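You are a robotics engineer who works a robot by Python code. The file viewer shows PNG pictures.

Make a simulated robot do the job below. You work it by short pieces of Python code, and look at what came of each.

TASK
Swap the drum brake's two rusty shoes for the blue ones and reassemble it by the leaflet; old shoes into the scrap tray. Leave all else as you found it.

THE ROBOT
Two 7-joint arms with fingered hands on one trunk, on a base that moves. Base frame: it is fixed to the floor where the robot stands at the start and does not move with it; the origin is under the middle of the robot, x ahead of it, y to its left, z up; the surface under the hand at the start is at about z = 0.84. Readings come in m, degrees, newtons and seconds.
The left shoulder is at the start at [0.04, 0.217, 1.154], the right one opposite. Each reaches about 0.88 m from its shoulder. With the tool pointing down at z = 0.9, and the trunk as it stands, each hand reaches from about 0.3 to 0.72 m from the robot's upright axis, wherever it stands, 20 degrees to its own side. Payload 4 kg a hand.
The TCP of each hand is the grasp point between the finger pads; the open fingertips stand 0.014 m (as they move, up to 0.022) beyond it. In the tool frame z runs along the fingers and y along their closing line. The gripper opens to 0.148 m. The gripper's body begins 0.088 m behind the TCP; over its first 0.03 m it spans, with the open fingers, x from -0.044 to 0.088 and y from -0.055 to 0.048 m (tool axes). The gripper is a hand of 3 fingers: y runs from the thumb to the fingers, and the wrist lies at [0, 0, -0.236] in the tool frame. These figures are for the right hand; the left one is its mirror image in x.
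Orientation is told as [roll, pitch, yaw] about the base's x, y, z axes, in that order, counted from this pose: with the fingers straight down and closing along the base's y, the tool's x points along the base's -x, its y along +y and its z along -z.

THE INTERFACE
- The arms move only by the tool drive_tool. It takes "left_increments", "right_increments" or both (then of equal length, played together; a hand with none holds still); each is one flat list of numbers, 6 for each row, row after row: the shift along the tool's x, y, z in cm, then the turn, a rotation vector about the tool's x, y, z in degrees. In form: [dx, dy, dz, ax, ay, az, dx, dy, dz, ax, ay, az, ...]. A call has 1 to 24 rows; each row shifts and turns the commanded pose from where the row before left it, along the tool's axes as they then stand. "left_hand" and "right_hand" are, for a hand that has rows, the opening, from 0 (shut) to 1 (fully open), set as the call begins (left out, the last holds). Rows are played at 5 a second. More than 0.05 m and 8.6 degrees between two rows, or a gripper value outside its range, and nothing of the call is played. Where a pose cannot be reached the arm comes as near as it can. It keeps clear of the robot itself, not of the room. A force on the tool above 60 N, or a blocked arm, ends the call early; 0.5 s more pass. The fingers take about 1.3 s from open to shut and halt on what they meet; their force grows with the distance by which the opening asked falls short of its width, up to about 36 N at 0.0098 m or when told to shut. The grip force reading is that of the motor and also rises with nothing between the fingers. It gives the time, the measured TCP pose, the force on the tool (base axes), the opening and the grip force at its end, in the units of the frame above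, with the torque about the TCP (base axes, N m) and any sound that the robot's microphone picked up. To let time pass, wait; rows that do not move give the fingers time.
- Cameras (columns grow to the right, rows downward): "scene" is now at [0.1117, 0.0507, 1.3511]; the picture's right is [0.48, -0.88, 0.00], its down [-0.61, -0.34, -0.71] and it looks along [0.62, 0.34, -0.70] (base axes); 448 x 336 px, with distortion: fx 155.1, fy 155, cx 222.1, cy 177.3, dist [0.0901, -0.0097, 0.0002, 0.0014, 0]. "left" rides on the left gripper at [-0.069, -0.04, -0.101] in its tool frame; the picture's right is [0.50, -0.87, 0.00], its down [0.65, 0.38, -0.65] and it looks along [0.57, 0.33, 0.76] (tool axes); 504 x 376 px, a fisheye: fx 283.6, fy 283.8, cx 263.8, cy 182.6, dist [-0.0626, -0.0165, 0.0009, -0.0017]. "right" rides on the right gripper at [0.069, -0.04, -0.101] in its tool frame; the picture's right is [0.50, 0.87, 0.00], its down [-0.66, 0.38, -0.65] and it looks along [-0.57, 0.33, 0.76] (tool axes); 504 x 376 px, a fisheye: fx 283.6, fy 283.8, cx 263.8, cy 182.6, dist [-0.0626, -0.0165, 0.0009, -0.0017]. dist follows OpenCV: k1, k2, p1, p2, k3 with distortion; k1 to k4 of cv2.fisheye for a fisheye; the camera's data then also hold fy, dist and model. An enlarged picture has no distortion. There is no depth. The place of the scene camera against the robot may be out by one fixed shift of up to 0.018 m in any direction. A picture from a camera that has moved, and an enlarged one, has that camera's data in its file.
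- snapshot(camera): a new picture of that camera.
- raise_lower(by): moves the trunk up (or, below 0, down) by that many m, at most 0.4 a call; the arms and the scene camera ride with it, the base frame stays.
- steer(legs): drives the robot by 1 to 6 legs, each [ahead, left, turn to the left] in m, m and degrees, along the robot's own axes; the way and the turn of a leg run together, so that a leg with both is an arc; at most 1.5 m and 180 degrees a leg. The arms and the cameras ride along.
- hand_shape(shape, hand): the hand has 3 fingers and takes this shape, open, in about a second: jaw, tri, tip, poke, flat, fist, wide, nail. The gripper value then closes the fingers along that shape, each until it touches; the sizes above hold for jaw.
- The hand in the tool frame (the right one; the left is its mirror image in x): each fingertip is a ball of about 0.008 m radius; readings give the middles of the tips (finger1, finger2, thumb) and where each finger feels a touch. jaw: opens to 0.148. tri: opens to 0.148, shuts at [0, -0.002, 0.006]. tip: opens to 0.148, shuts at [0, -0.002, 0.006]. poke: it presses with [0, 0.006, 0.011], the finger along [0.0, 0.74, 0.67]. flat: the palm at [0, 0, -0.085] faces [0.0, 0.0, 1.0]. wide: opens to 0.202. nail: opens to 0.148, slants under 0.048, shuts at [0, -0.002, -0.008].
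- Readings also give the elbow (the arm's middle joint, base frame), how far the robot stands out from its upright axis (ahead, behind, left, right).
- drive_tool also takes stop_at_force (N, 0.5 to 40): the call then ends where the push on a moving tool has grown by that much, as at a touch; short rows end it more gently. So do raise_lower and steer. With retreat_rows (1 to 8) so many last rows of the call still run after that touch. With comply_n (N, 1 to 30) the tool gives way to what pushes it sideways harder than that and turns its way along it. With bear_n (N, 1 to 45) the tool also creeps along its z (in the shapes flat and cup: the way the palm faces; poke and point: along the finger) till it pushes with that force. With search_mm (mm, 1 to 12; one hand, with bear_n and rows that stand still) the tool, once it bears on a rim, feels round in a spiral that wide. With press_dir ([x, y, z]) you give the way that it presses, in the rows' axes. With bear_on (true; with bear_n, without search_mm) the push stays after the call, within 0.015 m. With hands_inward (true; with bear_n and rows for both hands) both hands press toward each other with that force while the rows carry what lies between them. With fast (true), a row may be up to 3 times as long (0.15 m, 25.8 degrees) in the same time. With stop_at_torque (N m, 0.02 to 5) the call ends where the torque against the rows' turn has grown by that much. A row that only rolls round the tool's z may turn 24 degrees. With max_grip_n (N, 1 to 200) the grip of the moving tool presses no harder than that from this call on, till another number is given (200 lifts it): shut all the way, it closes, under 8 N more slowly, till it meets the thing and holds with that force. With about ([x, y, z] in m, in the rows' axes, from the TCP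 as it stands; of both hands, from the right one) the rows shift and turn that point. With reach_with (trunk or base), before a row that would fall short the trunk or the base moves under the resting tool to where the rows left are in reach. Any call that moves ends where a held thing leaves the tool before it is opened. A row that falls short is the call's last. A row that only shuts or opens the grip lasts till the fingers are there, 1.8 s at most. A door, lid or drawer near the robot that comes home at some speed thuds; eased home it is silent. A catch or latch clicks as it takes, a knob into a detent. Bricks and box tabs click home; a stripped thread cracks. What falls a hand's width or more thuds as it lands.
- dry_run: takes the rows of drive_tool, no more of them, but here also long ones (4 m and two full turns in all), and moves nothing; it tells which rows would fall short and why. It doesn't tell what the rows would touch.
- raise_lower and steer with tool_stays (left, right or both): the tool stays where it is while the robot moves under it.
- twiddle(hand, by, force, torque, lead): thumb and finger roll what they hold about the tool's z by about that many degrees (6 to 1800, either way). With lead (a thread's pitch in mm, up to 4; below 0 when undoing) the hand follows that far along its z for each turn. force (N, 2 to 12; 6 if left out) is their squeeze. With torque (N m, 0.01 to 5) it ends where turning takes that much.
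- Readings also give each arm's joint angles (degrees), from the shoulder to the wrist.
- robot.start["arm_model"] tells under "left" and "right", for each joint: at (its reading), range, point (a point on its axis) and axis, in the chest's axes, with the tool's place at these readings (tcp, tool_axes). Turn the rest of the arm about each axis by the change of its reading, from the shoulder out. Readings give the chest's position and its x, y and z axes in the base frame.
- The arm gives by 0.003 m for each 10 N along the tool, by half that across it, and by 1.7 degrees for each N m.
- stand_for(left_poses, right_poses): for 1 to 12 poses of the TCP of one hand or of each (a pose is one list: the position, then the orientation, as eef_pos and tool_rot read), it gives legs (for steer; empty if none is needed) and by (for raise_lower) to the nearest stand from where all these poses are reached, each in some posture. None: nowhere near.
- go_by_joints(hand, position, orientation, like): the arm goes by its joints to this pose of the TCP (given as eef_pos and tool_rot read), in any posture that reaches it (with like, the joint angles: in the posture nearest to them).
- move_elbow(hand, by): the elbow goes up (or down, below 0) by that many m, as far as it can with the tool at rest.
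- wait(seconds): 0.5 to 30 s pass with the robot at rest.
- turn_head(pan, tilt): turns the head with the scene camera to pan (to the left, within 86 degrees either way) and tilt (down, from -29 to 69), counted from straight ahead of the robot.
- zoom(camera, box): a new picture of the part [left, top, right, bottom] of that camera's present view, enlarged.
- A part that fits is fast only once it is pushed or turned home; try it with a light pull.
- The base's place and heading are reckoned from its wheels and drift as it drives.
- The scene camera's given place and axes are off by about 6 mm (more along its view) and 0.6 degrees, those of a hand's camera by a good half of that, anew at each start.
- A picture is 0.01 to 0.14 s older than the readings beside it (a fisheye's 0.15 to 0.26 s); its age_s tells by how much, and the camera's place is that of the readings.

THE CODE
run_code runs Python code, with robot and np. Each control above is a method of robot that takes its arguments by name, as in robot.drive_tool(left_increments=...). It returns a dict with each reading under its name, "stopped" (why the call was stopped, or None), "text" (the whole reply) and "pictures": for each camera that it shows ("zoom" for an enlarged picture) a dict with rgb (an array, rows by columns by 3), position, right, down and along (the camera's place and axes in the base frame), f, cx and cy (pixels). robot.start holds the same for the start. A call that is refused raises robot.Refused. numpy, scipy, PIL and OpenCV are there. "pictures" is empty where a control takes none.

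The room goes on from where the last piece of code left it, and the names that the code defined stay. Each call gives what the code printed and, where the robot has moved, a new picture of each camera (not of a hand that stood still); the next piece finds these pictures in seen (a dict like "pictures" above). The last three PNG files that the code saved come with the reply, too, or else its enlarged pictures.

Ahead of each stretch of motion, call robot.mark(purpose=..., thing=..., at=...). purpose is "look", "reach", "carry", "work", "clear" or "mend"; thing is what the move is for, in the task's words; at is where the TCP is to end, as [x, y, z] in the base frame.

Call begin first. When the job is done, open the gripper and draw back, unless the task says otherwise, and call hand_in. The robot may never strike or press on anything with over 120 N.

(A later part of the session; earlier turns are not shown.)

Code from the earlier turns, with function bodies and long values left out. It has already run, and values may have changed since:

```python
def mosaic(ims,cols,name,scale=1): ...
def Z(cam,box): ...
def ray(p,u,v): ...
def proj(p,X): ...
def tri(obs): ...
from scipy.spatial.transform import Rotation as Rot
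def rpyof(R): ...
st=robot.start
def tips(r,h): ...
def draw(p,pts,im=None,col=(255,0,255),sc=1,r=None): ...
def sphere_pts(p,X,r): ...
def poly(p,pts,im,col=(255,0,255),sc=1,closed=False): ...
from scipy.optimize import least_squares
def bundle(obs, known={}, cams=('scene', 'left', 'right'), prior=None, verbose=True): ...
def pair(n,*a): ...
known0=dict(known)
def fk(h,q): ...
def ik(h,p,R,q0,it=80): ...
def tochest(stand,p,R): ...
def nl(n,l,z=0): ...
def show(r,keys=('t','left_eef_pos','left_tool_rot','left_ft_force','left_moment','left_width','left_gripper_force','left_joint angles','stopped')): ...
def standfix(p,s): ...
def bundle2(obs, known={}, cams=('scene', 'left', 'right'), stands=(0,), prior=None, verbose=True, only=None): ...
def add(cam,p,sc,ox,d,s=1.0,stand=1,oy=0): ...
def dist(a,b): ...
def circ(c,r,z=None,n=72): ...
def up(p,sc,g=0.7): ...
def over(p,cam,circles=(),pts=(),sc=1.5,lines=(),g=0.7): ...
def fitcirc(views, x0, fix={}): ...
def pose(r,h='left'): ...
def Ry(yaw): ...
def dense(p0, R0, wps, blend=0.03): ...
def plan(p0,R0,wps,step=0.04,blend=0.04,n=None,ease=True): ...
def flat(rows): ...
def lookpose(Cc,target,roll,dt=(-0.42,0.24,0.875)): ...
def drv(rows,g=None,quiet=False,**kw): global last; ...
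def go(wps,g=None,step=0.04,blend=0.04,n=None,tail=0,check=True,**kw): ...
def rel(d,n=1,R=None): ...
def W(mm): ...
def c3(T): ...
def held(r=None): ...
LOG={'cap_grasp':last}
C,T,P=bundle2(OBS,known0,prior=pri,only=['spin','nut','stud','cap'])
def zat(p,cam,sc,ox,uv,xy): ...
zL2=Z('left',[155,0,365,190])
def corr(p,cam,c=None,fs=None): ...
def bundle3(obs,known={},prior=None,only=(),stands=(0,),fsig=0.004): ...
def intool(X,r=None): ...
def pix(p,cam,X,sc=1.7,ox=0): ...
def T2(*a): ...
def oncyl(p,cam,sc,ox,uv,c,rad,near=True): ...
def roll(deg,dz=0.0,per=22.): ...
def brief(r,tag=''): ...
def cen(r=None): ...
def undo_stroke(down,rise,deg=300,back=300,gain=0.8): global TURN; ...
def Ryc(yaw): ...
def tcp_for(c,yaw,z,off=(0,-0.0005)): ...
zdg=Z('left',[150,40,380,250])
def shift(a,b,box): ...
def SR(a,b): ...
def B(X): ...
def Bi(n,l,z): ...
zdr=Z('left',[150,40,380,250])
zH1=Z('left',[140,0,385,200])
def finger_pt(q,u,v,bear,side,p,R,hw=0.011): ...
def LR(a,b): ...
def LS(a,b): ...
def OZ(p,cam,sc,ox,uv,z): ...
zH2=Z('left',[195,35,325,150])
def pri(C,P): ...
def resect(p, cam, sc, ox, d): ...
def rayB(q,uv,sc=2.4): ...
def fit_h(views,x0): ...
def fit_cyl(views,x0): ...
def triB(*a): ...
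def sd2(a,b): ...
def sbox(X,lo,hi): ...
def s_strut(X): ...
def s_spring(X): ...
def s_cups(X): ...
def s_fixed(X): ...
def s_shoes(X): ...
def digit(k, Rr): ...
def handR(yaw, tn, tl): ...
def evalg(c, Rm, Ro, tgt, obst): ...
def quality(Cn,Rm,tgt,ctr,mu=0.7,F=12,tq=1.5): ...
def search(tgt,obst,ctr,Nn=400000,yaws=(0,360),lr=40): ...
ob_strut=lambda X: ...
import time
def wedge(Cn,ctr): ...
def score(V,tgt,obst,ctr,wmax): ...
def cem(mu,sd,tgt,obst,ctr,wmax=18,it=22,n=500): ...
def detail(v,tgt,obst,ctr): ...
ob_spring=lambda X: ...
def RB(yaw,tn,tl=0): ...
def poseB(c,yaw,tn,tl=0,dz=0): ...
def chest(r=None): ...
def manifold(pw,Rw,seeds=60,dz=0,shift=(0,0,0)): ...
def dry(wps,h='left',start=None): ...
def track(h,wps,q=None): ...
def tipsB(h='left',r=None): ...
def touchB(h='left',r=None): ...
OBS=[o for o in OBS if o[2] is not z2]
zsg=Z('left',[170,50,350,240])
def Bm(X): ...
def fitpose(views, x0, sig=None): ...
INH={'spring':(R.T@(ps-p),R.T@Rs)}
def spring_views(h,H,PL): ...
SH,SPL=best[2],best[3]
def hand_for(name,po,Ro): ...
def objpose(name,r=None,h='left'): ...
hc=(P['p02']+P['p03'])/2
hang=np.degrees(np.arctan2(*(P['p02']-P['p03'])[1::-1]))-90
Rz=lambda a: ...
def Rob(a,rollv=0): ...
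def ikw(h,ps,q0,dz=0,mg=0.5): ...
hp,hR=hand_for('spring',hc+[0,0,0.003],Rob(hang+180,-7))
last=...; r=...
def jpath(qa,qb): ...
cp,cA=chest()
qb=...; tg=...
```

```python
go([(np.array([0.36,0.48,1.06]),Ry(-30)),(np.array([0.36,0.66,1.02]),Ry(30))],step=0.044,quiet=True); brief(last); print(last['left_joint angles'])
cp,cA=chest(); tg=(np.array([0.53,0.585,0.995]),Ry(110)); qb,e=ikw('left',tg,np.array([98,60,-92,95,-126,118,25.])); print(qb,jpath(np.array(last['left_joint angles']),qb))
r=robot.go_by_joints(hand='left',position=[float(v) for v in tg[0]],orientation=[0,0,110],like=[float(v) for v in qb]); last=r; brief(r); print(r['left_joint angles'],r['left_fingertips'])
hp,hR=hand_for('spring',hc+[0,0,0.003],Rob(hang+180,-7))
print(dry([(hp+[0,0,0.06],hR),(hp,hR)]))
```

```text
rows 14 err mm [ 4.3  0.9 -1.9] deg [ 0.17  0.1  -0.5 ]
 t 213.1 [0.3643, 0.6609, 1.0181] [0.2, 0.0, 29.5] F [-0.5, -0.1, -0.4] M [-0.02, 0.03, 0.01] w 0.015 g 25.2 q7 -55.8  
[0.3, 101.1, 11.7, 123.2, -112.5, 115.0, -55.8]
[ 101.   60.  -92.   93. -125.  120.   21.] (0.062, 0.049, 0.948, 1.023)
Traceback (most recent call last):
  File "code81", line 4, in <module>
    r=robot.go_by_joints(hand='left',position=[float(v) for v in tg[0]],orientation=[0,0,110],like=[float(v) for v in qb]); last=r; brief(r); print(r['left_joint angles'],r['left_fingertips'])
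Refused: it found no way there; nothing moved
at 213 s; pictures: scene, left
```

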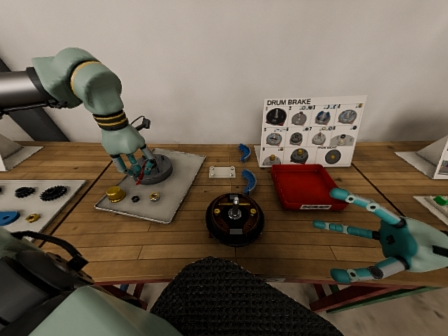

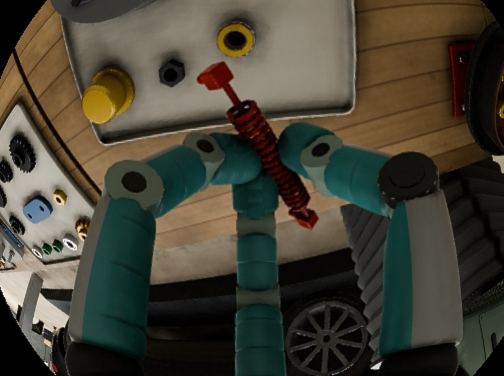

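```python
done=False
for tgp,yaw,like in [((0.51,0.60,0.98),110,[83,62,-68,95,-142,134,11.]),((0.47,0.635,0.99),100,[86,70,-70,101,-138,136,-5.]),((0.42,0.65,1.0),90,[85,78,-66,110,-135,138,-12.])]:
    qb,e=ikw('left',(np.array(tgp),Ry(yaw)),np.array(like)); print(qb,jpath(np.array(last['left_joint angles']),qb))
    try:
        r=robot.go_by_joints(hand='left',position=list(tgp),orientation=[0,0,yaw],like=[float(v) for v in qb]); last=r; brief(r); print(r['left_joint angles'],r['left_fingertips']); done=True; break
    except robot.Refused as e: print('refused',e)
hp,hR=hand_for('spring',hc+[0,0,0.003],Rob(hang+180,-7))
print(dry([(hp+[0,0,0.06],hR),(hp,hR)]))
```

```text
[  82.   62.  -67.   98. -141.  134.   12.] (0.054, 0.028, 0.954, 1.023)
refused it found no way there; nothing moved
[  83.   71.  -68.  104. -138.  134.    2.] (0.042, 0.019, 0.969, 1.023)
refused it found no way there; nothing moved
[  82.   78.  -65.  113. -135.  135.   -7.] (0.032, 0.013, 0.986, 1.023)
refused it found no way there; nothing moved
left hand would fall short: row 2 (row 2: joint 1, 2 at its end (1 is at the shoulder); short by 0.021 m and 0.0 degrees; another posture of the arm reaches the last pose; with reach_with the robot looks for a place from which the rows are in reach)
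left fingertips at the last pose, as now bent (base frame): [[0.597, 0.485, 0.861], [0.602, 0.477, 0.86], [0.616, 0.486, 0.872]]
at 213 s; pictures: scene
```

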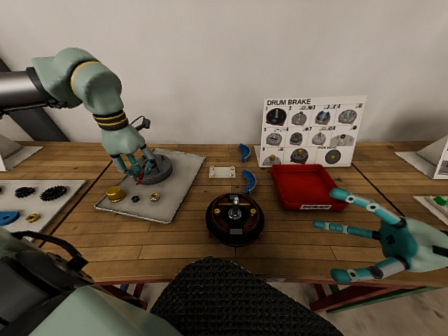

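```python
print(last['left_elbow'])
r=robot.move_elbow(hand='left',by=-0.17); last=r; brief(r); print(r['left_joint angles'],r['left_elbow'],r['text'][-300:])
print(dry([(hp+[0,0,0.06],hR),(hp,hR)]))
print(dry([(np.array([0.605,0.33,0.95]),Ry(150)),(np.array([0.605,0.33,0.868]),Ry(201))]))
```

```text
[0.1365, 0.8262, 1.2311]
 t 215.3 [0.3616, 0.6612, 1.0187] [0.1, 0.1, 29.5] F [0.7, 0.1, -0.7] M [-0.02, 0.02, 0.04] w 0.015 g 24.9 q7 -64.4  
[-48.0, 93.5, 68.7, 123.1, -126.4, 134.2, -64.4] [0.1524, 0.8302, 1.1742] .0533]
trunk travel left (down, up): [-0.322, 0.183]
robot x, y, heading: [-0.0082, 0.2657, -7.9]
stands out: [0.482, 0.276, 0.648, 0.585]
chest position: [-0.0066, 0.2691, 1.1483]
chest axes: [[0.9905, -0.1373, -0.0032], [0.1373, 0.9905, -0.0007], [0.0033, 0.0002, 1.0]]
head pan, tilt: [29.0, 44.4]
left hand would fall short: row 2 (row 2: joint 1, 2 at its end (1 is at the shoulder); short by 0.026 m and 0.0 degrees; another posture of the arm reaches the last pose; with reach_with the robot looks for a place from which the rows are in reach)
left fingertips at the last pose, as now bent (base frame): [[0.6, 0.485, 0.86], [0.605, 0.477, 0.859], [0.619, 0.486, 0.871]]
left hand would fall short: row 1, 2 (row 1: joint 1, 2 at its end (1 is at the shoulder); short by 0.09 m and 26.0 degrees; another posture of the arm reaches the last pose; with reach_with the robot looks for a place from which the rows are in reach)
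left fingertips at the last pose, as now bent (base frame): [[0.604, 0.325, 0.867], [0.613, 0.329, 0.866], [0.603, 0.347, 0.864]]
at 215 s; pictures: scene
```

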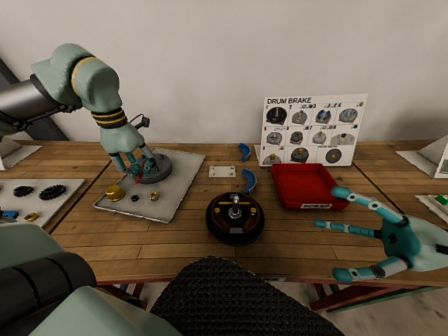

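```python
cp,cA=chest(); done=False
def tiltR(yaw,t,bear): 
    b=np.radians(bear); return Rot.from_rotvec(np.radians(t)*np.array([np.sin(b),-np.cos(b),0])).as_matrix()@Ry(yaw)
for tgp,Rt,like in [((0.52,0.61,0.97),tiltR(100,15,0),[100,68,-100,105,-132,108,20.]),((0.47,0.64,0.975),tiltR(70,15,0),[100,76,-97,110,-130,110,-10.]),((0.42,0.66,0.985),tiltR(45,15,0),[95,84,-88,115,-130,115,-40.]),(pose(last)[0],pose(last)[1],[85,87,-63,123,-131,139,-67.])]:
    qb,e=ikw('left',(np.array(tgp),Rt),np.array(like)); jp=jpath(np.array(last['left_joint angles']),qb); print(qb,jp)
    if jp[2]<0.945: continue
    try:
        r=robot.go_by_joints(hand='left',position=[float(v) for v in tgp],orientation=[float(v) for v in rpyof(Rt)],like=[float(v) for v in qb]); last=r; brief(r); print(r['left_joint angles'],r['left_fingertips']); done=True; break
    except robot.Refused as e: print('refused',e)
if done: print(dry([(hp+[0,0,0.06],hR),(hp,hR)]))
```

```text
[ 100.   71.  -94.  110. -127.  101.   25.] (0.051, 0.026, 0.942, 1.022)
[ 102.   80.  -93.  118. -127.  104.   -7.] (0.031, 0.01, 0.966, 1.022)
 t 221.1 [0.4696, 0.6383, 0.9752] [-14.0, -5.1, 70.4] F [-0.2, 0.3, -0.7] M [0.02, 0.02, -0.01] w 0.015 g 24.4 q7 3.2  
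[-26.0, 108.1, 23.7, 119.0, -111.4, 81.1, 3.2] [[-0.0063, 0.0042, 0.0018], [0.003, 0.0042, 0.0044], [0.0006, -0.0169, 0.0049]]
left hand would fall short: row 2 (row 2: joint 1, 2 at its end (1 is at the shoulder); short by 0.021 m and 0.0 degrees; another posture of the arm reaches the last pose; with reach_with the robot looks for a place from which the rows are in reach)
left fingertips at the last pose, as now bent (base frame): [[0.598, 0.486, 0.859], [0.603, 0.478, 0.857], [0.618, 0.487, 0.87]]
at 221 s; pictures: scene, left
```

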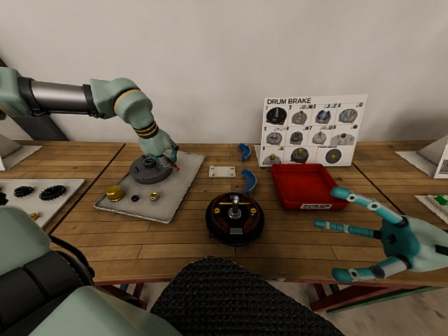

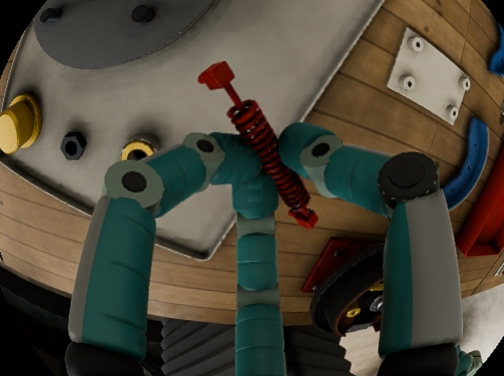

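```python
cp,cA=chest(); print(last['left_elbow'])
hp,hR=hand_for('spring',hc+[0,0,0.003],Rob(hang+180,-7))
def dryplan(wps,h='left',step=0.044):
    p,R=pose(last,h); rows=plan(p,R,wps,step,0.03)
    if len(rows)>24: rows=plan(p,R,wps,step,0.03,n=24,ease=False)
    return robot.dry_run(**{h+'_increments':flat(rows)})['text'].split('\n')[0],len(rows)
t0=time.time()
for V,t,b in [((0.42,0.70,0.93),25,20),((0.44,0.72,0.95),45,20),((0.48,0.72,0.95),60,20),((0.46,0.76,0.96),50,45),((0.50,0.68,0.94),65,10),((0.40,0.72,0.92),30,45),((0.52,0.72,0.96),80,20)]:
    V1=(np.array(V),tiltR(100,t,b))
    for V2 in [[],[(np.array([0.60,0.54,0.93]),tiltR(112,max(t,50),21))]]:
        wps=[V1]+V2+[(hp+[0,0,0.04],hR),(hp,hR)]; print(V,t,b,len(V2),np.round(V1[0]-0.236*V1[1][:,2],2),[s if i else s[:110] for i,s in enumerate(dryplan(wps))])
print(time.time()-t0)
```

```text
[0.1846, 0.8067, 1.2516]
(0.42, 0.7, 0.93) 25 20 0 [0.33 0.67 1.14] ['every row is in reach', 13]
(0.42, 0.7, 0.93) 25 20 1 [0.33 0.67 1.14] ['every row is in reach', 14]
(0.44, 0.72, 0.95) 45 20 0 [0.28 0.66 1.12] ['left hand would fall short: row 7 (row 7: joint 5 at its end (1 is at the shoulder); short by 0.02 m and 1.0 d', 14]
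(0.44, 0.72, 0.95) 45 20 1 [0.28 0.66 1.12] ['left hand would fall short: row 7, 8, 9, 10 (row 7: joint 1, 5 at its end (1 is at the shoulder); short by 0.0', 15]
(0.48, 0.72, 0.95) 60 20 0 [0.29 0.65 1.07] ['left hand would fall short: row 6, 7, 15 (row 6: joint 5 at its end (1 is at the shoulder); short by 0.013 m a', 15]
(0.48, 0.72, 0.95) 60 20 1 [0.29 0.65 1.07] ['left hand would fall short: row 6, 7, 8, 9, 10, 11, 12 (row 6: joint 5 at its end (1 is at the shoulder); shor', 17]
(0.46, 0.76, 0.96) 50 45 0 [0.33 0.63 1.11] ['left hand would fall short: row 15, 16 (row 15: joint 1, 2 at its end (1 is at the shoulder); short by 0.007 m', 16]
(0.46, 0.76, 0.96) 50 45 1 [0.33 0.63 1.11] ['left hand would fall short: row 7 (row 7: joint 5 at its end (1 is at the shoulder); short by 0.021 m and 5.0 ', 16]
(0.5, 0.68, 0.94) 65 10 0 [0.29 0.64 1.04] ['left hand would fall short: row 6, 7, 8, 9 (row 6: joint 5 at its end (1 is at the shoulder); short by 0.005 m', 15]
(0.5, 0.68, 0.94) 65 10 1 [0.29 0.64 1.04] ['left hand would fall short: row 6, 7, 8, 9, 10, 11, 12 (row 6: joint 5 at its end (1 is at the shoulder); shor', 17]
(0.4, 0.72, 0.92) 30 45 0 [0.32 0.64 1.12] ['left hand would fall short: row 13, 14 (row 13: joint 1, 2 at its end (1 is at the shoulder); short by 0.007 m', 14]
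(0.4, 0.72, 0.92) 30 45 1 [0.32 0.64 1.12] ['left hand would fall short: row 14, 15 (row 14: joint 1, 2 at its end (1 is at the shoulder); short by 0.007 m', 15]
(0.52, 0.72, 0.96) 80 20 0 [0.3  0.64 1.  ] ['left hand would fall short: row 6, 7, 8, 9 (row 6: joint 5 at its end (1 is at the shoulder); short by 0.011 m', 17]
(0.52, 0.72, 0.96) 80 20 1 [0.3  0.64 1.  ] ['left hand would fall short: row 6, 7, 8, 9, 10, 11, 12, 13, 14 (row 6: joint 5 at its end (1 is at the shoulde', 21]
5.365263938903809
at 221 s; pictures: scene
```

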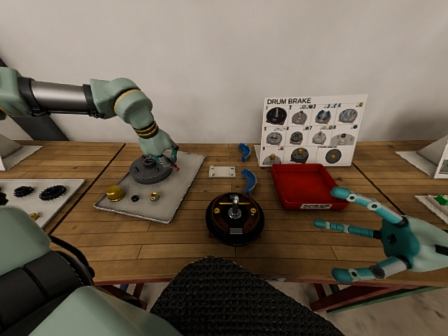

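```python
for V,t,b in [((0.42,0.70,0.93),25,20),((0.41,0.70,0.93),20,20),((0.41,0.71,0.925),22,15),((0.40,0.70,0.93),15,20),((0.41,0.69,0.92),20,20),((0.42,0.71,0.93),25,10)]:
    V1=(np.array(V),tiltR(100,t,b))
    w1=[V1,(hp+[0,0,0.04],hR),(hp,hR)]; w2=[V1,(hp+[0,0,0.04],hR),(np.array([0.605,0.33,0.90]),Ry(150))]
    print(V,t,b,dryplan(w1)[0][:90],'|',dryplan(w2)[0][:90])
```

```text
(0.42, 0.7, 0.93) 25 20 every row is in reach | every row is in reach
(0.41, 0.7, 0.93) 20 20 every row is in reach | every row is in reach
(0.41, 0.71, 0.925) 22 15 every row is in reach | every row is in reach
(0.4, 0.7, 0.93) 15 20 left hand would fall short: row 12, 13 (row 12: joint 1, 2 at its end (1 is at the shoulde | every row is in reach
(0.41, 0.69, 0.92) 20 20 every row is in reach | left hand would fall short: row 12, 13, 14, 15, 16, 17, 18 (row 12: joint 1, 2 at its end 
(0.42, 0.71, 0.93) 25 10 every row is in reach | every row is in reach
at 221 s; pictures: scene
```

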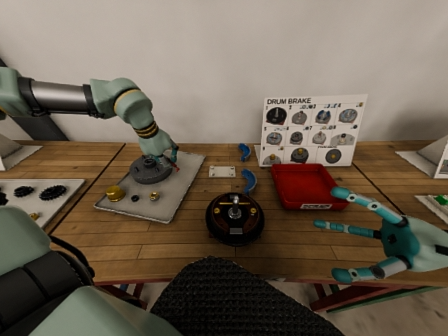

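```python
V1=(np.array([0.415,0.705,0.928]),tiltR(100,23,18)); print(dryplan([V1,(hp+[0,0,0.028],hR),(hp,hR)]))
go([V1,(hp+[0,0,0.028],hR)],step=0.04,blend=0.03,quiet=True); brief(last); print(last['left_joint angles'],last['left_elbow'],last['left_fingertips'])
print(dry([(hp,hR)]).split('\n')[0])
time.sleep(0.4); z2=Z('left',[170,30,370,260]); z1=Z('right',[295,130,379,214]); zS4=Z('scene',[190,140,265,196])
mosaic([up(z1,1.7,0.6),up(z2,1.7,0.6)],2,'b2.png'); mosaic([up(zS4,2.4,0.6)],1,'b3.png')
```

```text
('every row is in reach', 13)
  rows 13 err mm [ 2.   1.7 -1.7] deg [-0.2 -0.3  0.2]
 t 225.2 [0.6033, 0.4804, 0.8892] [-39.1, 0.6, 112.6] F [-0.4, -1.0, 0.2] M [0.03, 0.03, -0.01] w 0.015 g 25.2 q7 76.6  
[92.2, 45.5, -108.1, 113.1, -164.9, 99.2, 76.6] [0.3657, 0.6811, 1.1518] [[-0.0063, 0.0042, 0.0018], [0.003, 0.0042, 0.0044], [0.0006, -0.0169, 0.0049]]
every row is in reach
at 225 s; pictures: scene, left, b2.png, b3.png
```

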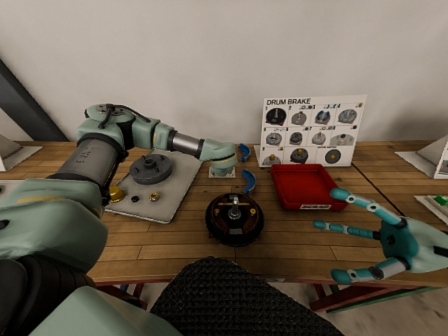

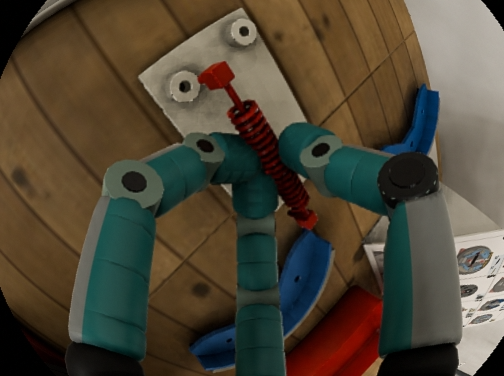

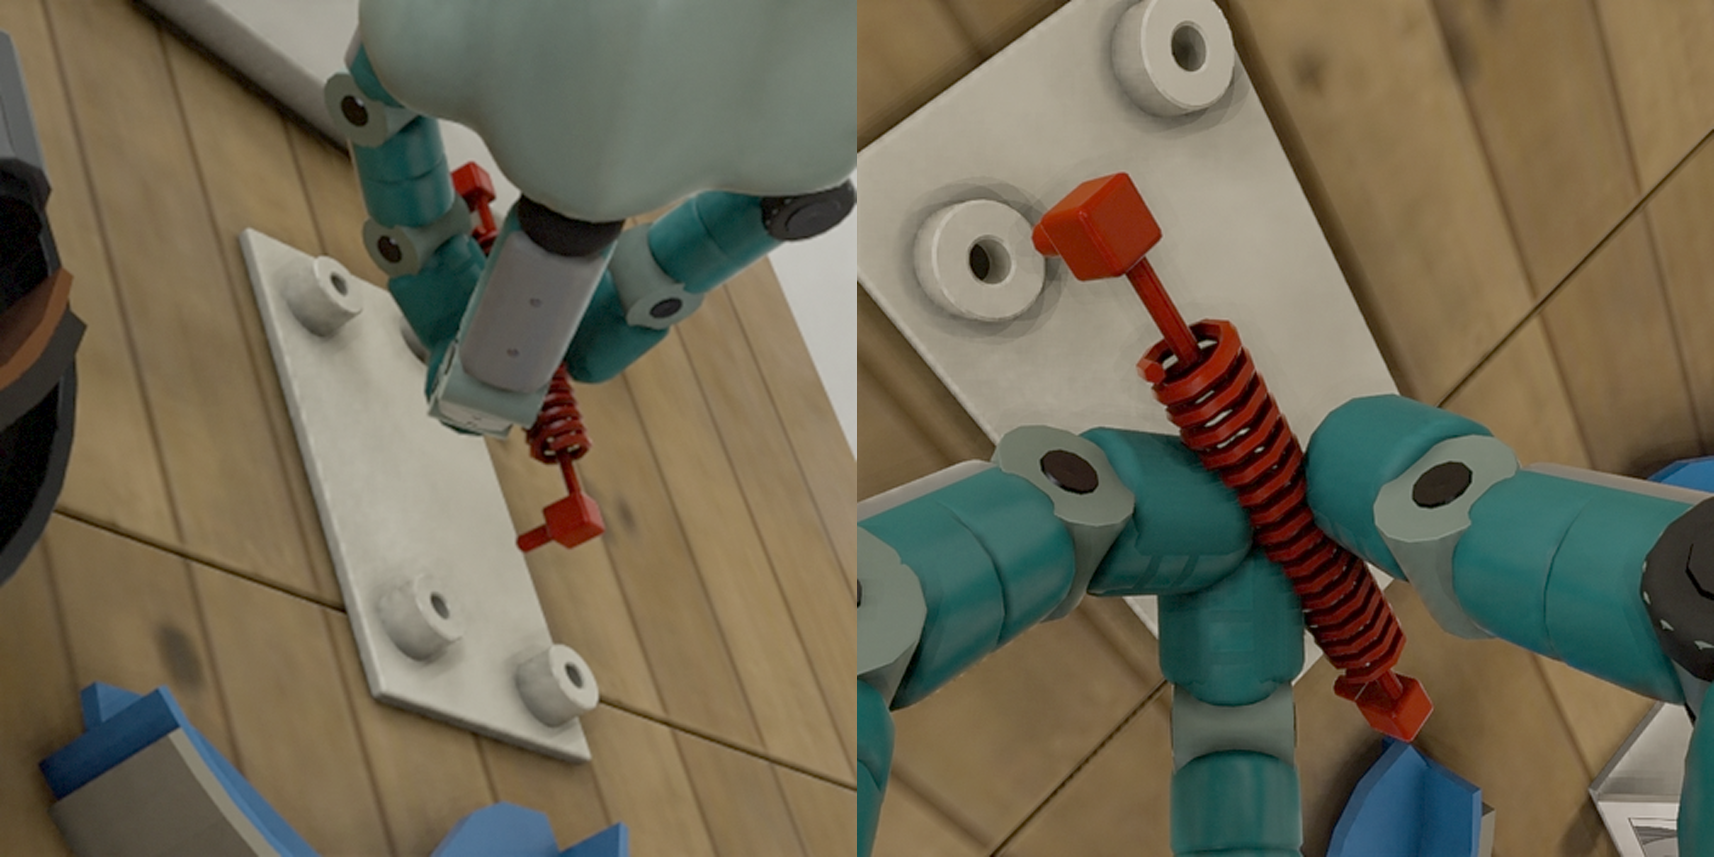

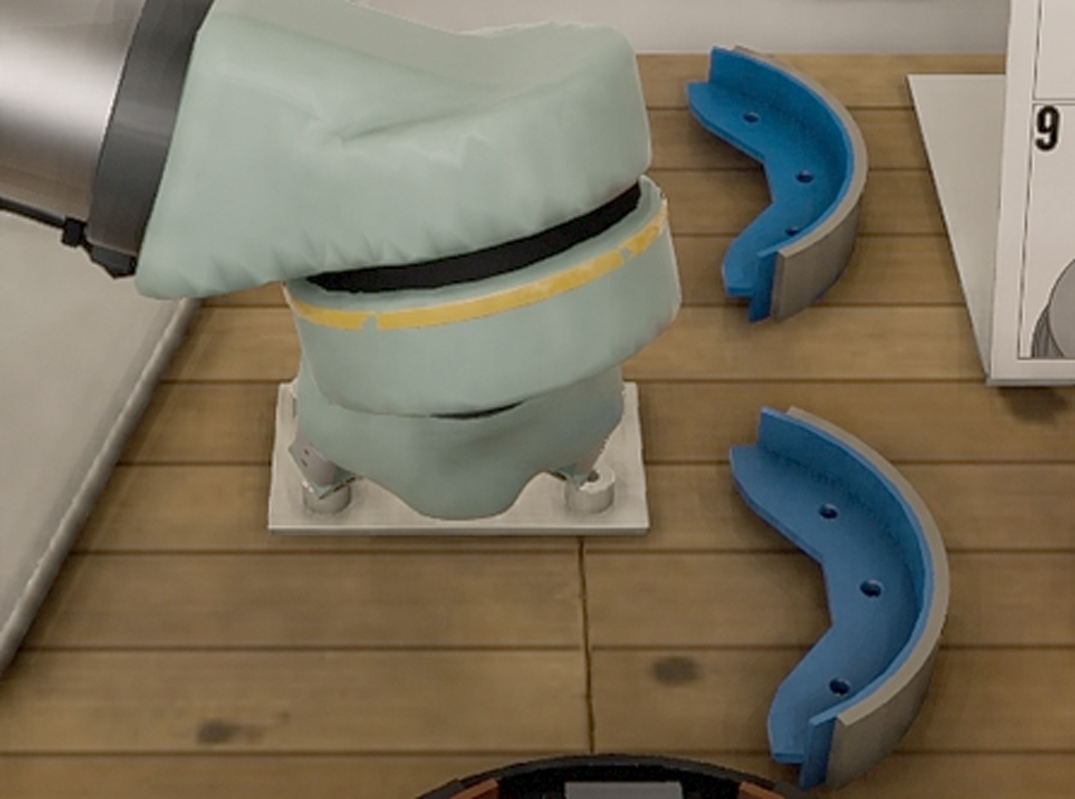

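```python
print('pred',pix(z2,'left',[P['p02'],P['p00']],ox=857),pix(z1,'right',[P['p02'],P['p03'],P['p01']]))
add('left',z2,1.7,857,{'p02':(989,259),'p00':(1188,46)},1.0)
add('right',z1,1.7,0,{'p02':(339,285),'p03':(439,603),'p01':(574,675),'p04':(245,230),'p05':(379,692)},1.5)
add('scene',zS4,2.4,0,{'p06':(828,512),'p07':(872,589),'h13':(841,687),'p08':(751,118),'p09':(805,177),'p04':(269,528),'p05':(648,528)},1.0)
bundle3(OBS,known0,pri,only=['p00','p01','p02','p03','spin'])
ps,Rs=objpose('spring'); pins=ps+np.array([[0,-43,-SPL],[0,43,-SPL]])/1000@Rs.T
print('pins',pins,pix(z2,'left',pins,ox=857),pix(z1,'right',pins))
print('pin R tri',T2((z2,'left',1.7,857,(1341,688)),(z1,'right',1.7,0,(523,543))))
print('block R top',T2((z2,'left',1.7,857,(1409,710)),(z1,'right',1.7,0,(588,515))),'block L top',T2((z2,'left',1.7,857,(1118,219)),(z1,'right',1.7,0,(483,181))),ps+np.array([[0,43,SH],[0,-43,SH]])/1000@Rs.T)
print('offs',np.round((np.array([P['p02'],P['p03']])-pins)*1000,1))
```

```text
pred [[ 988.5  270.6]
 [1188.9   59.1]] [[336.1 286.3]
 [437.1 607.3]
 [570.9 677.3]]
scene [ 6.12 -2.99  6.86] [-0.11  0.54  0.21] f-0.23% sd [0.8 0.8 1.7]
left [ 0.64 -2.04 10.45] [0.07 0.31 0.19] f+0.26% sd [0.3 0.4 0.6]
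right [ 2.88 -0.51 -2.82] [ 0.04 -0.16 -0.13] f+0.12% sd [0.6 0.6 1. ]
stand 0 [-0.32  0.92] -0.051
p00 [0.6333 0.5434 0.8525] sd [0.6 0.4 0.7]
p01 [0.6682 0.4515 0.8526] sd [0.8 0.6 0.7]
p02 [0.5941 0.5221 0.8525] sd [0.5 0.4 0.7]
p03 [0.6247 0.4418 0.8526] sd [0.7 0.6 0.7]
spin [0.3907 0.3564 0.9846] sd [0.1 0.1 0.4]
rms 0.79 worst [('webR2', 'left', 3.1), ('stud3', 'right', 2.3), ('left0', 'scene', 2.2), ('cap', 'left', 2.0), ('right2', 'scene', 2.0)] shot rms [0.26 0.25 0.08 0.7  0.64 0.24]
pins [[0.594  0.5224 0.8735]
 [0.6251 0.4422 0.8739]] [[1044.2  256.1]
 [1343.4  685.4]] [[407.  234. ]
 [518.9 558.2]]
pin R tri (array([0.6232, 0.4437, 0.8763]), [0.0003, 0.0003])
block R top (array([0.6259, 0.444 , 0.8905]), [0.0003, 0.0003]) block L top (array([0.5958, 0.5253, 0.8933]), [0.0003, 0.0003]) [[0.6269 0.4429 0.8903]
 [0.5958 0.5231 0.8899]]
offs [[  0.1  -0.3 -21. ]
 [ -0.4  -0.3 -21.3]]
at 225 s; pictures: none, as the robot has not moved
```

```python
h,H,PL=3.75,7.5,9; a,b=43+h,43-h
vs=[(corr(z2,'left'),1.7,857,1,[((h,-a,H),(1075,213)),((-h,-a,H),(1129,173)),((-h,-b,H),(1162,232)),((h,-b,H),(1118,274)),((h,-a,0),(1041,222)),((h,-b,0),(1083,281)),((0,-43,-PL),(1043,239)),((0,43,-PL),(1341,688)),((-h,a,H),(1432,705)),((h,a,H),(1408,739)),((-h,b,H),(1417,679)),((h,b,H),(1387,712))]),
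    (resect(z1,'right',1.7,0,{'p02':(339,285),'p03':(439,603),'p01':(574,675),'p04':(245,230),'p05':(379,692)}),1.7,0,1,[((0,43,-PL),(523,543)),((0,43,H),(588,515)),((0,-43,H),(483,181)),((-h,a,H),(604,530)),((h,a,H),(580,521))])]
ps,Rs,e=fitpose(vs,np.concatenate([ps,Rot.from_matrix(Rs).as_rotvec()])); print(ps,Rot.from_matrix(Rz(hang+180).T@Rs).as_euler('xyz',degrees=True),e)
p,R=pose(last); INH['spring']=(R.T@(ps-p),R.T@Rs); print(INH['spring'][0]*1000)
pins=ps+np.array([[0,-43,-SPL],[0,43,-SPL]])/1000@Rs.T; print('offs',np.round((np.array([P['p02'],P['p03']])-pins)*1000,1))
```

```text
[0.6098 0.4843 0.8844] [-1.3331 -8.1329 -0.3727] [1.5 2.5 2.2 1.5 1.4 1.1 1.3 3.6 0.7 1.5 0.7 2.3 3.3 2.4 0.2 1.8 3.7]
[-1.1457 -2.8536  8.4593]
offs [[  0.5  -2.3 -24. ]
 [  1.1  -1.9 -21.9]]
at 225 s; pictures: none, as the robot has not moved
```

```python
hc=(P['p02']+P['p03'])/2; hang=np.degrees(np.arctan2(*(P['p02']-P['p03'])[1::-1]))-90
Ro=Rob(hang+180,-7)
def spring_at(tipmid,Ro): return hand_for('spring',np.array(tipmid)+Ro@np.array([0,0,SPL/1000]),Ro)
go([spring_at(hc+[0,0,0.003],Ro)],n=3,quiet=True); brief(last)
time.sleep(0.4); last=robot.snapshot(camera='left') if False else last
ps,Rs=objpose('spring'); pins=ps+np.array([[0,-43,-SPL],[0,43,-SPL]])/1000@Rs.T; print('offs',np.round((np.array([P['p02'],P['p03']])-pins)*1000,1))
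z2=Z('left',[170,30,370,260]); z1=Z('right',[295,130,379,214])
mosaic([over(z1,'right',sc=1.7,pts=pins,g=0.6),over(z2,'left',sc=1.7,pts=list(pins)+[P['p02'],P['p00']],g=0.6)],2,'b2.png')
```

```text
rows 3 err mm [-1.3  3.   1.5] deg [0.39 0.26 0.08]
 t 226.4 [0.6025, 0.4815, 0.8706] [-40.1, 1.5, 113.1] F [-0.4, 0.0, -0.2] M [-0.02, 0.0, -0.03] w 0.015 g 24.8 q7 85.8  
offs [[ 1.4 -3.2 -4.9]
 [ 1.2 -3.1 -4.1]]
at 226 s; pictures: scene, left, b2.png
```

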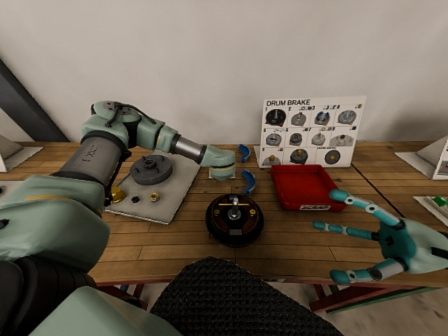

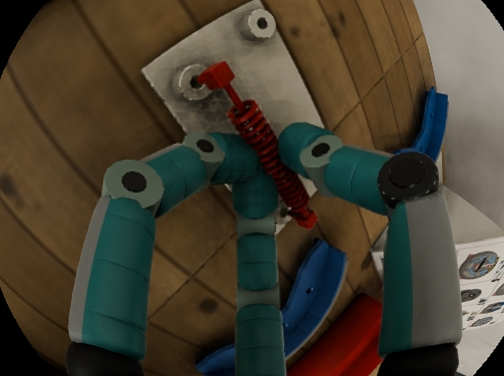

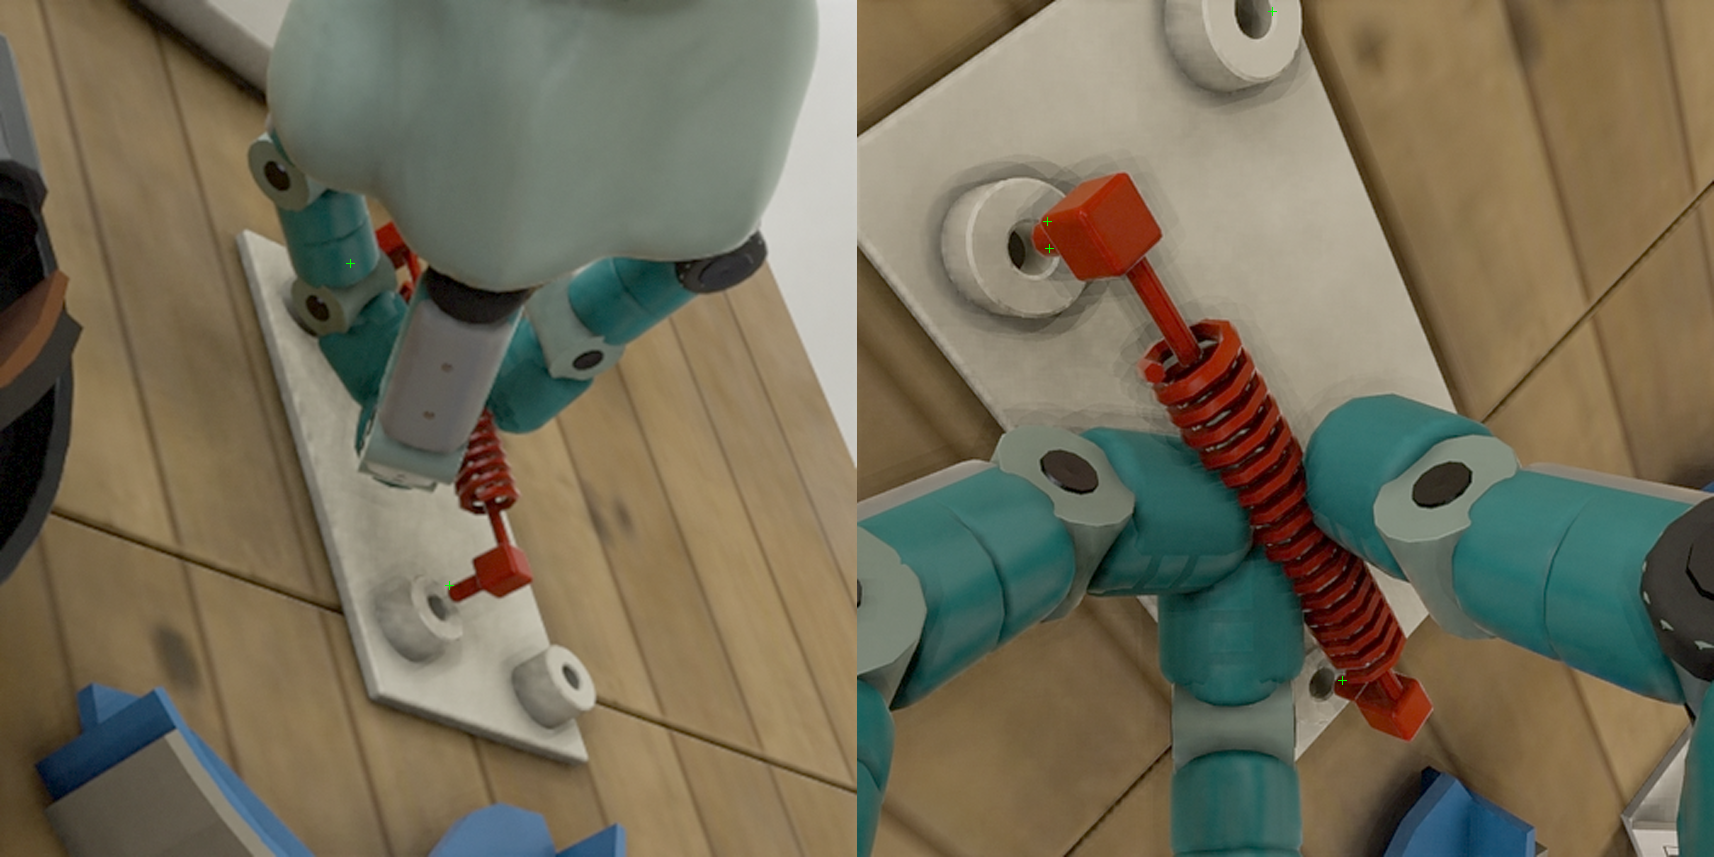

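```python
MOUNT={}
for hh in ('left','right'):
    pp,RR_=pose(st,hh); c=st['pictures'][hh]; A=np.stack([c['right'],c['down'],c['along']],1); MOUNT[hh]=(RR_.T@(c['position']-pp),RR_.T@A); print(MOUNT[hh])
def posecam(z,h='left'):
    A=np.stack([z['right'],z['down'],z['along']],1); U,_,Vt=np.linalg.svd(A@MOUNT[h][1].T); R=U@Vt; return z['position']-R@MOUNT[h][0],R
zz=robot.zoom(camera='left',box=[170,30,370,260]); print(zz.keys(),zz['text']); z2n=zz['pictures']['zoom']
print(posecam(z2)[0],posecam(z2n)[0],pose(last)[0],rpyof(posecam(z2n)[1]),shift(z2,z2n,(200,0,300,60)))
print(pix(z2n,'left',[P['p02'],P['p00']],ox=857))
```

```text
(array([-0.0686, -0.0401, -0.0988]), array([[ 0.4976,  0.6537,  0.5702],
       [-0.8674,  0.3756,  0.3263],
       [-0.0009, -0.657 ,  0.7539]]))
(array([ 0.0692, -0.0396, -0.1002]), array([[ 0.4978, -0.6566, -0.5667],
       [ 0.8673,  0.3759,  0.3262],
       [-0.0011, -0.6539,  0.7566]]))
dict_keys(['stopped', 'text', '1.85 times; it has an f, cx and cy of its own', 'pictures']) 1.85 times; it has an f, cx and cy of its own
[0.6007 0.4808 0.8712] [0.6007 0.4808 0.8712] [0.6025 0.4815 0.8706] [-40.106    1.3557 113.355 ] (0.0, 0.0, 1.0)
[[1048.8  248.4]
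 [1272.5   11.2]]
at 226 s; pictures: 337_zoom.png
```

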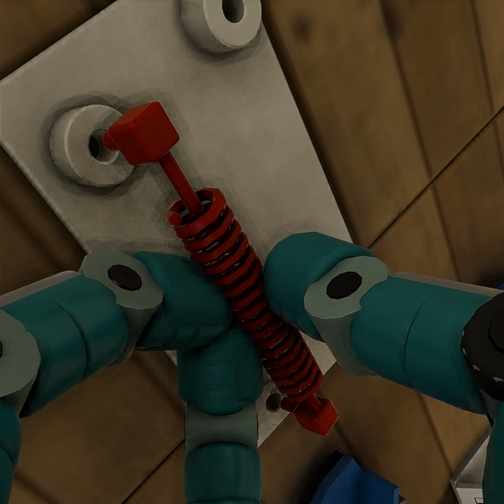

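```python
print({k:list(v['pictures'].keys()) for k,v in LOG.items()})
NOM={'left':np.array([-0.069,-0.04,-0.101]),'right':np.array([0.069,-0.04,-0.101])}
def cmp(z,r,h='left'):
    p,R=pose(r,h); A=np.stack([z['right'],z['down'],z['along']],1); return np.round((R.T@(z['position']-p)-NOM[h])*1000,1),np.round(np.degrees(Rot.from_matrix(R.T@A@MOUNT[h][1].T).as_rotvec()),2)
for nm,z,r in [('hover_nut',zL2,LOG['hover_nut']),('drum',zdg,LOG['drum_grasp']),('drumrel',zdr,LOG['drum_release']),('hover_strut',zH1,LOG['hover_strut']),('hover_strut2',zH2,LOG['hover_strut']),('spring',zsg,LOG['spring_grasp']),('now',z2n,last),('seen',seen['left'],last)]: print(nm,cmp(z,r))
for k,v in LOG.items():
    if 'left' in v['pictures']: print(k,cmp(v['pictures']['left'],v))
s=robot.snapshot(camera='left'); print(s['text'],s['pictures']['left']['position'],z2n['position'],s['pictures']['left']['age_s'])
```

```text
{'cap_grasp': [], 'cap_place': [], 'hover_nut': [], 'nut_pre': [], 'nut_place': [], 'washer_grasp': [], 'bearing_grasp': [], 'bearing_place': [], 'drum_grasp': [], 'drum_place': [], 'drum_release': [], 'hover_strut': [], 'spring_grasp': []}
hover_nut (array([ 1.6,  0.2, -0.2]), array([ 0.26, -0.34,  0.2 ]))
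drum (array([-0.8,  1.9,  0.9]), array([ 0.05, -0.19,  0.23]))
drumrel (array([2.4, 0.1, 0.6]), array([ 0.04, -0.32,  0.11]))
hover_strut (array([0.4, 0.6, 2. ]), array([ 0.1 , -0.28,  0.15]))
hover_strut2 (array([0.4, 0.6, 2. ]), array([ 0.1 , -0.28,  0.15]))
spring (array([-0.6,  0. ,  1.2]), array([ 0.17, -0.25,  0.13]))
now (array([0.8, 1.3, 0.1]), array([ 0.01, -0.27, -0.1 ]))
seen (array([0.8, 1.3, 0.1]), array([ 0.01, -0.27, -0.1 ]))
taken [0.5422 0.5328 0.9709] [0.5422 0.5328 0.9709] 0.153
at 226 s; pictures: none, as the robot has not moved
```

```python
def locate(z,cam,sc,ox,d,st_=0.003,sr=0.002):
    # shift of the camera (base axes) that makes known points fit the picture
    q0=corr(z,cam); X=np.array([P[k] if isinstance(k,str) else k for k in d]); uv=(np.array(list(d.values()),float)-[ox,0]+0.5)/sc-0.5
    f=lambda x:np.concatenate([(proj(corr(q0,cam,x,0),X)-uv).ravel(),x/([st_]*3+[sr]*3)])
    s=least_squares(f,np.zeros(6),x_scale=1e-3); q=corr(q0,cam,s.x,0); print('   cam shift mm',np.round((q['position']-q0['position'])*1000,1),'rot',np.round(np.degrees(s.x[3:]),2),'res',np.round(s.fun[:-6],1)); return q
qq=locate(z2n,'left',1.7,857,{'p02':(1027,246),'p00':(1255,10),'p03':(1321,683)})
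qr=locate(z1,'right',1.7,0,{'p03':(438,604),'p01':(571,676),'p04':(243,230),'p05':(376,693)},0.001)
def T3(*a): return tri([(q,(uv[0]-ox+0.5)/sc-0.5,(uv[1]+0.5)/sc-0.5) for q,sc,ox,uv in a])
X,e=T3((qq,1.7,857,(1341,688)),(qr,1.7,0,(455,594))); print('right pin - socket',np.round((X-P['p03'])*1000,1),e)
o,d=ray(qq,(1043-857+.5)/1.7-.5,239.5/1.7-.5); Y=o+d*(X[2]+0.0005-o[2])/d[2]; print('left pin - socket',np.round((Y-P['p02'])*1000,1))
t,Rt,_,_=fk('left',last['left_joint angles']); cp,cA=chest(); print('fk',cp+cA@t)
```

```text
cam shift mm [ 2.1 -0.7  1.1] rot [ 0.01  0.01 -0.02] res [ 0.7  0.4 -0.6 -0.5 -0.1  0.1]
   cam shift mm [ 0.3  0.1 -0. ] rot [-0.04  0.01 -0.02] res [-0.7  0.7 -0.  -0.  -0.3  0.4  1.1 -1. ]
right pin - socket [0.6 0.7 4.7] [0.0002, 0.0002]
left pin - socket [-0.   0.8  5.2]
fk [0.5998 0.4791 0.8744]
at 226 s; pictures: none, as the robot has not moved
```

```python
r=drv(np.vstack([rel([-0.0007,-0.0009,-0.001]),rel([0,0,-0.013],7)]),stop_at_force=4,quiet=True); brief(r)
time.sleep(0.4); z2=Z('left',[170,30,370,260]); z1=Z('right',[295,130,379,214])
mosaic([up(z1,1.7,0.6),up(z2,1.7,0.6)],2,'b2.png')
```

```text
t 228.8 [0.6025, 0.4783, 0.8612] [-40.1, 1.6, 113.1] F [0.9, -0.4, 1.9] M [-0.02, 0.0, 0.02] w 0.015 g 24.8 q7 89.8 STOP stopped in row 8 (left hand): the force on the tool changed by as much
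at 229 s; pictures: scene, left, b2.png
```

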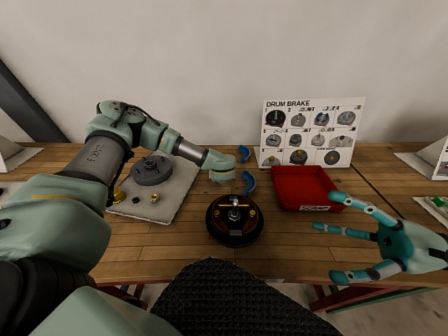

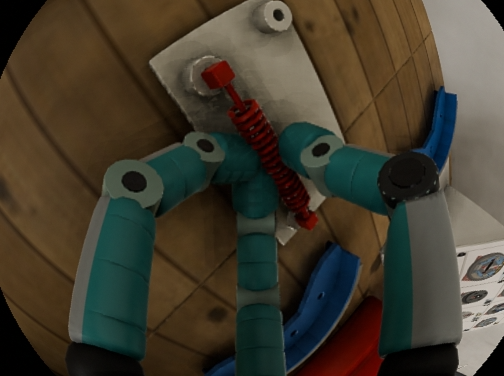

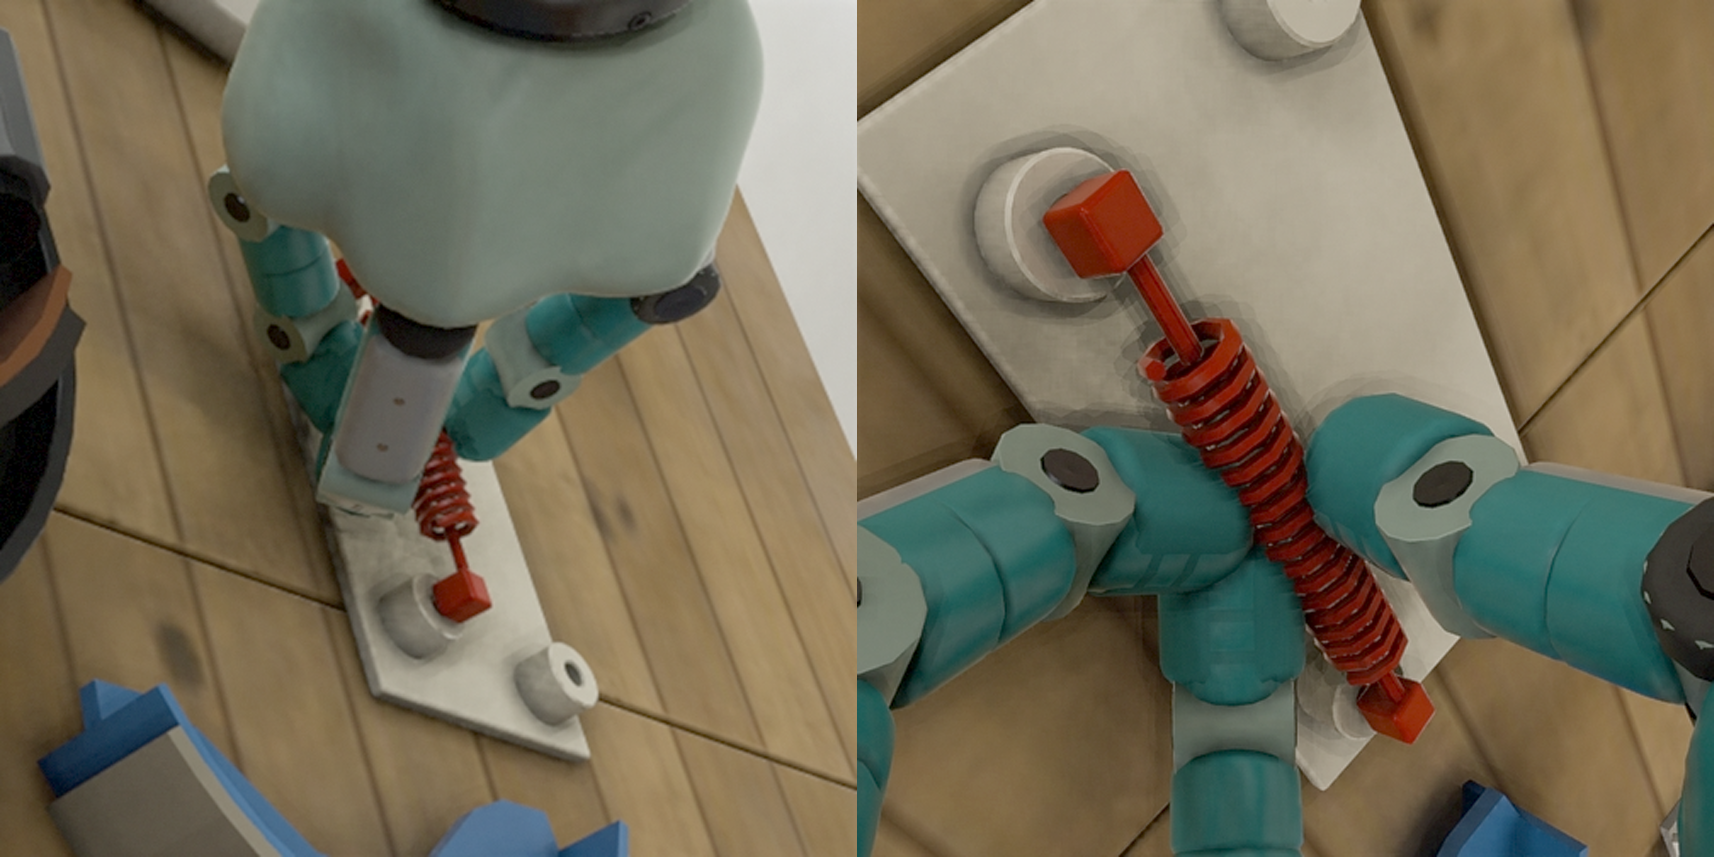

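```python
LOG['spring_place']=last
robot.mark(purpose='clear',thing='return spring',at=[0.575,0.467,0.90])
r=drv(np.array([[0,0,-0.2,0,0,0],[0,0,-0.4,0,0,0],[0,0,-0.8,0,0,0],[0,0,-1.6,0,0,0],[0,0,-2.0,0,0,0]]),g=W(30),quiet=True); brief(r)
time.sleep(0.3); z2=Z('left',[170,20,370,260]); z1=Z('right',[295,130,379,214])
mosaic([up(z1,1.4,0.6),up(z2,1.4,0.6)],2,'b2.png')
```

```text
t 230.3 [0.5709, 0.4662, 0.8981] [-40.1, 1.6, 113.1] F [-0.3, -0.5, 1.0] M [-0.02, -0.01, 0.01] w 0.0316 g 0.1 q7 91.6
at 230 s; pictures: scene, left, b2.png
```

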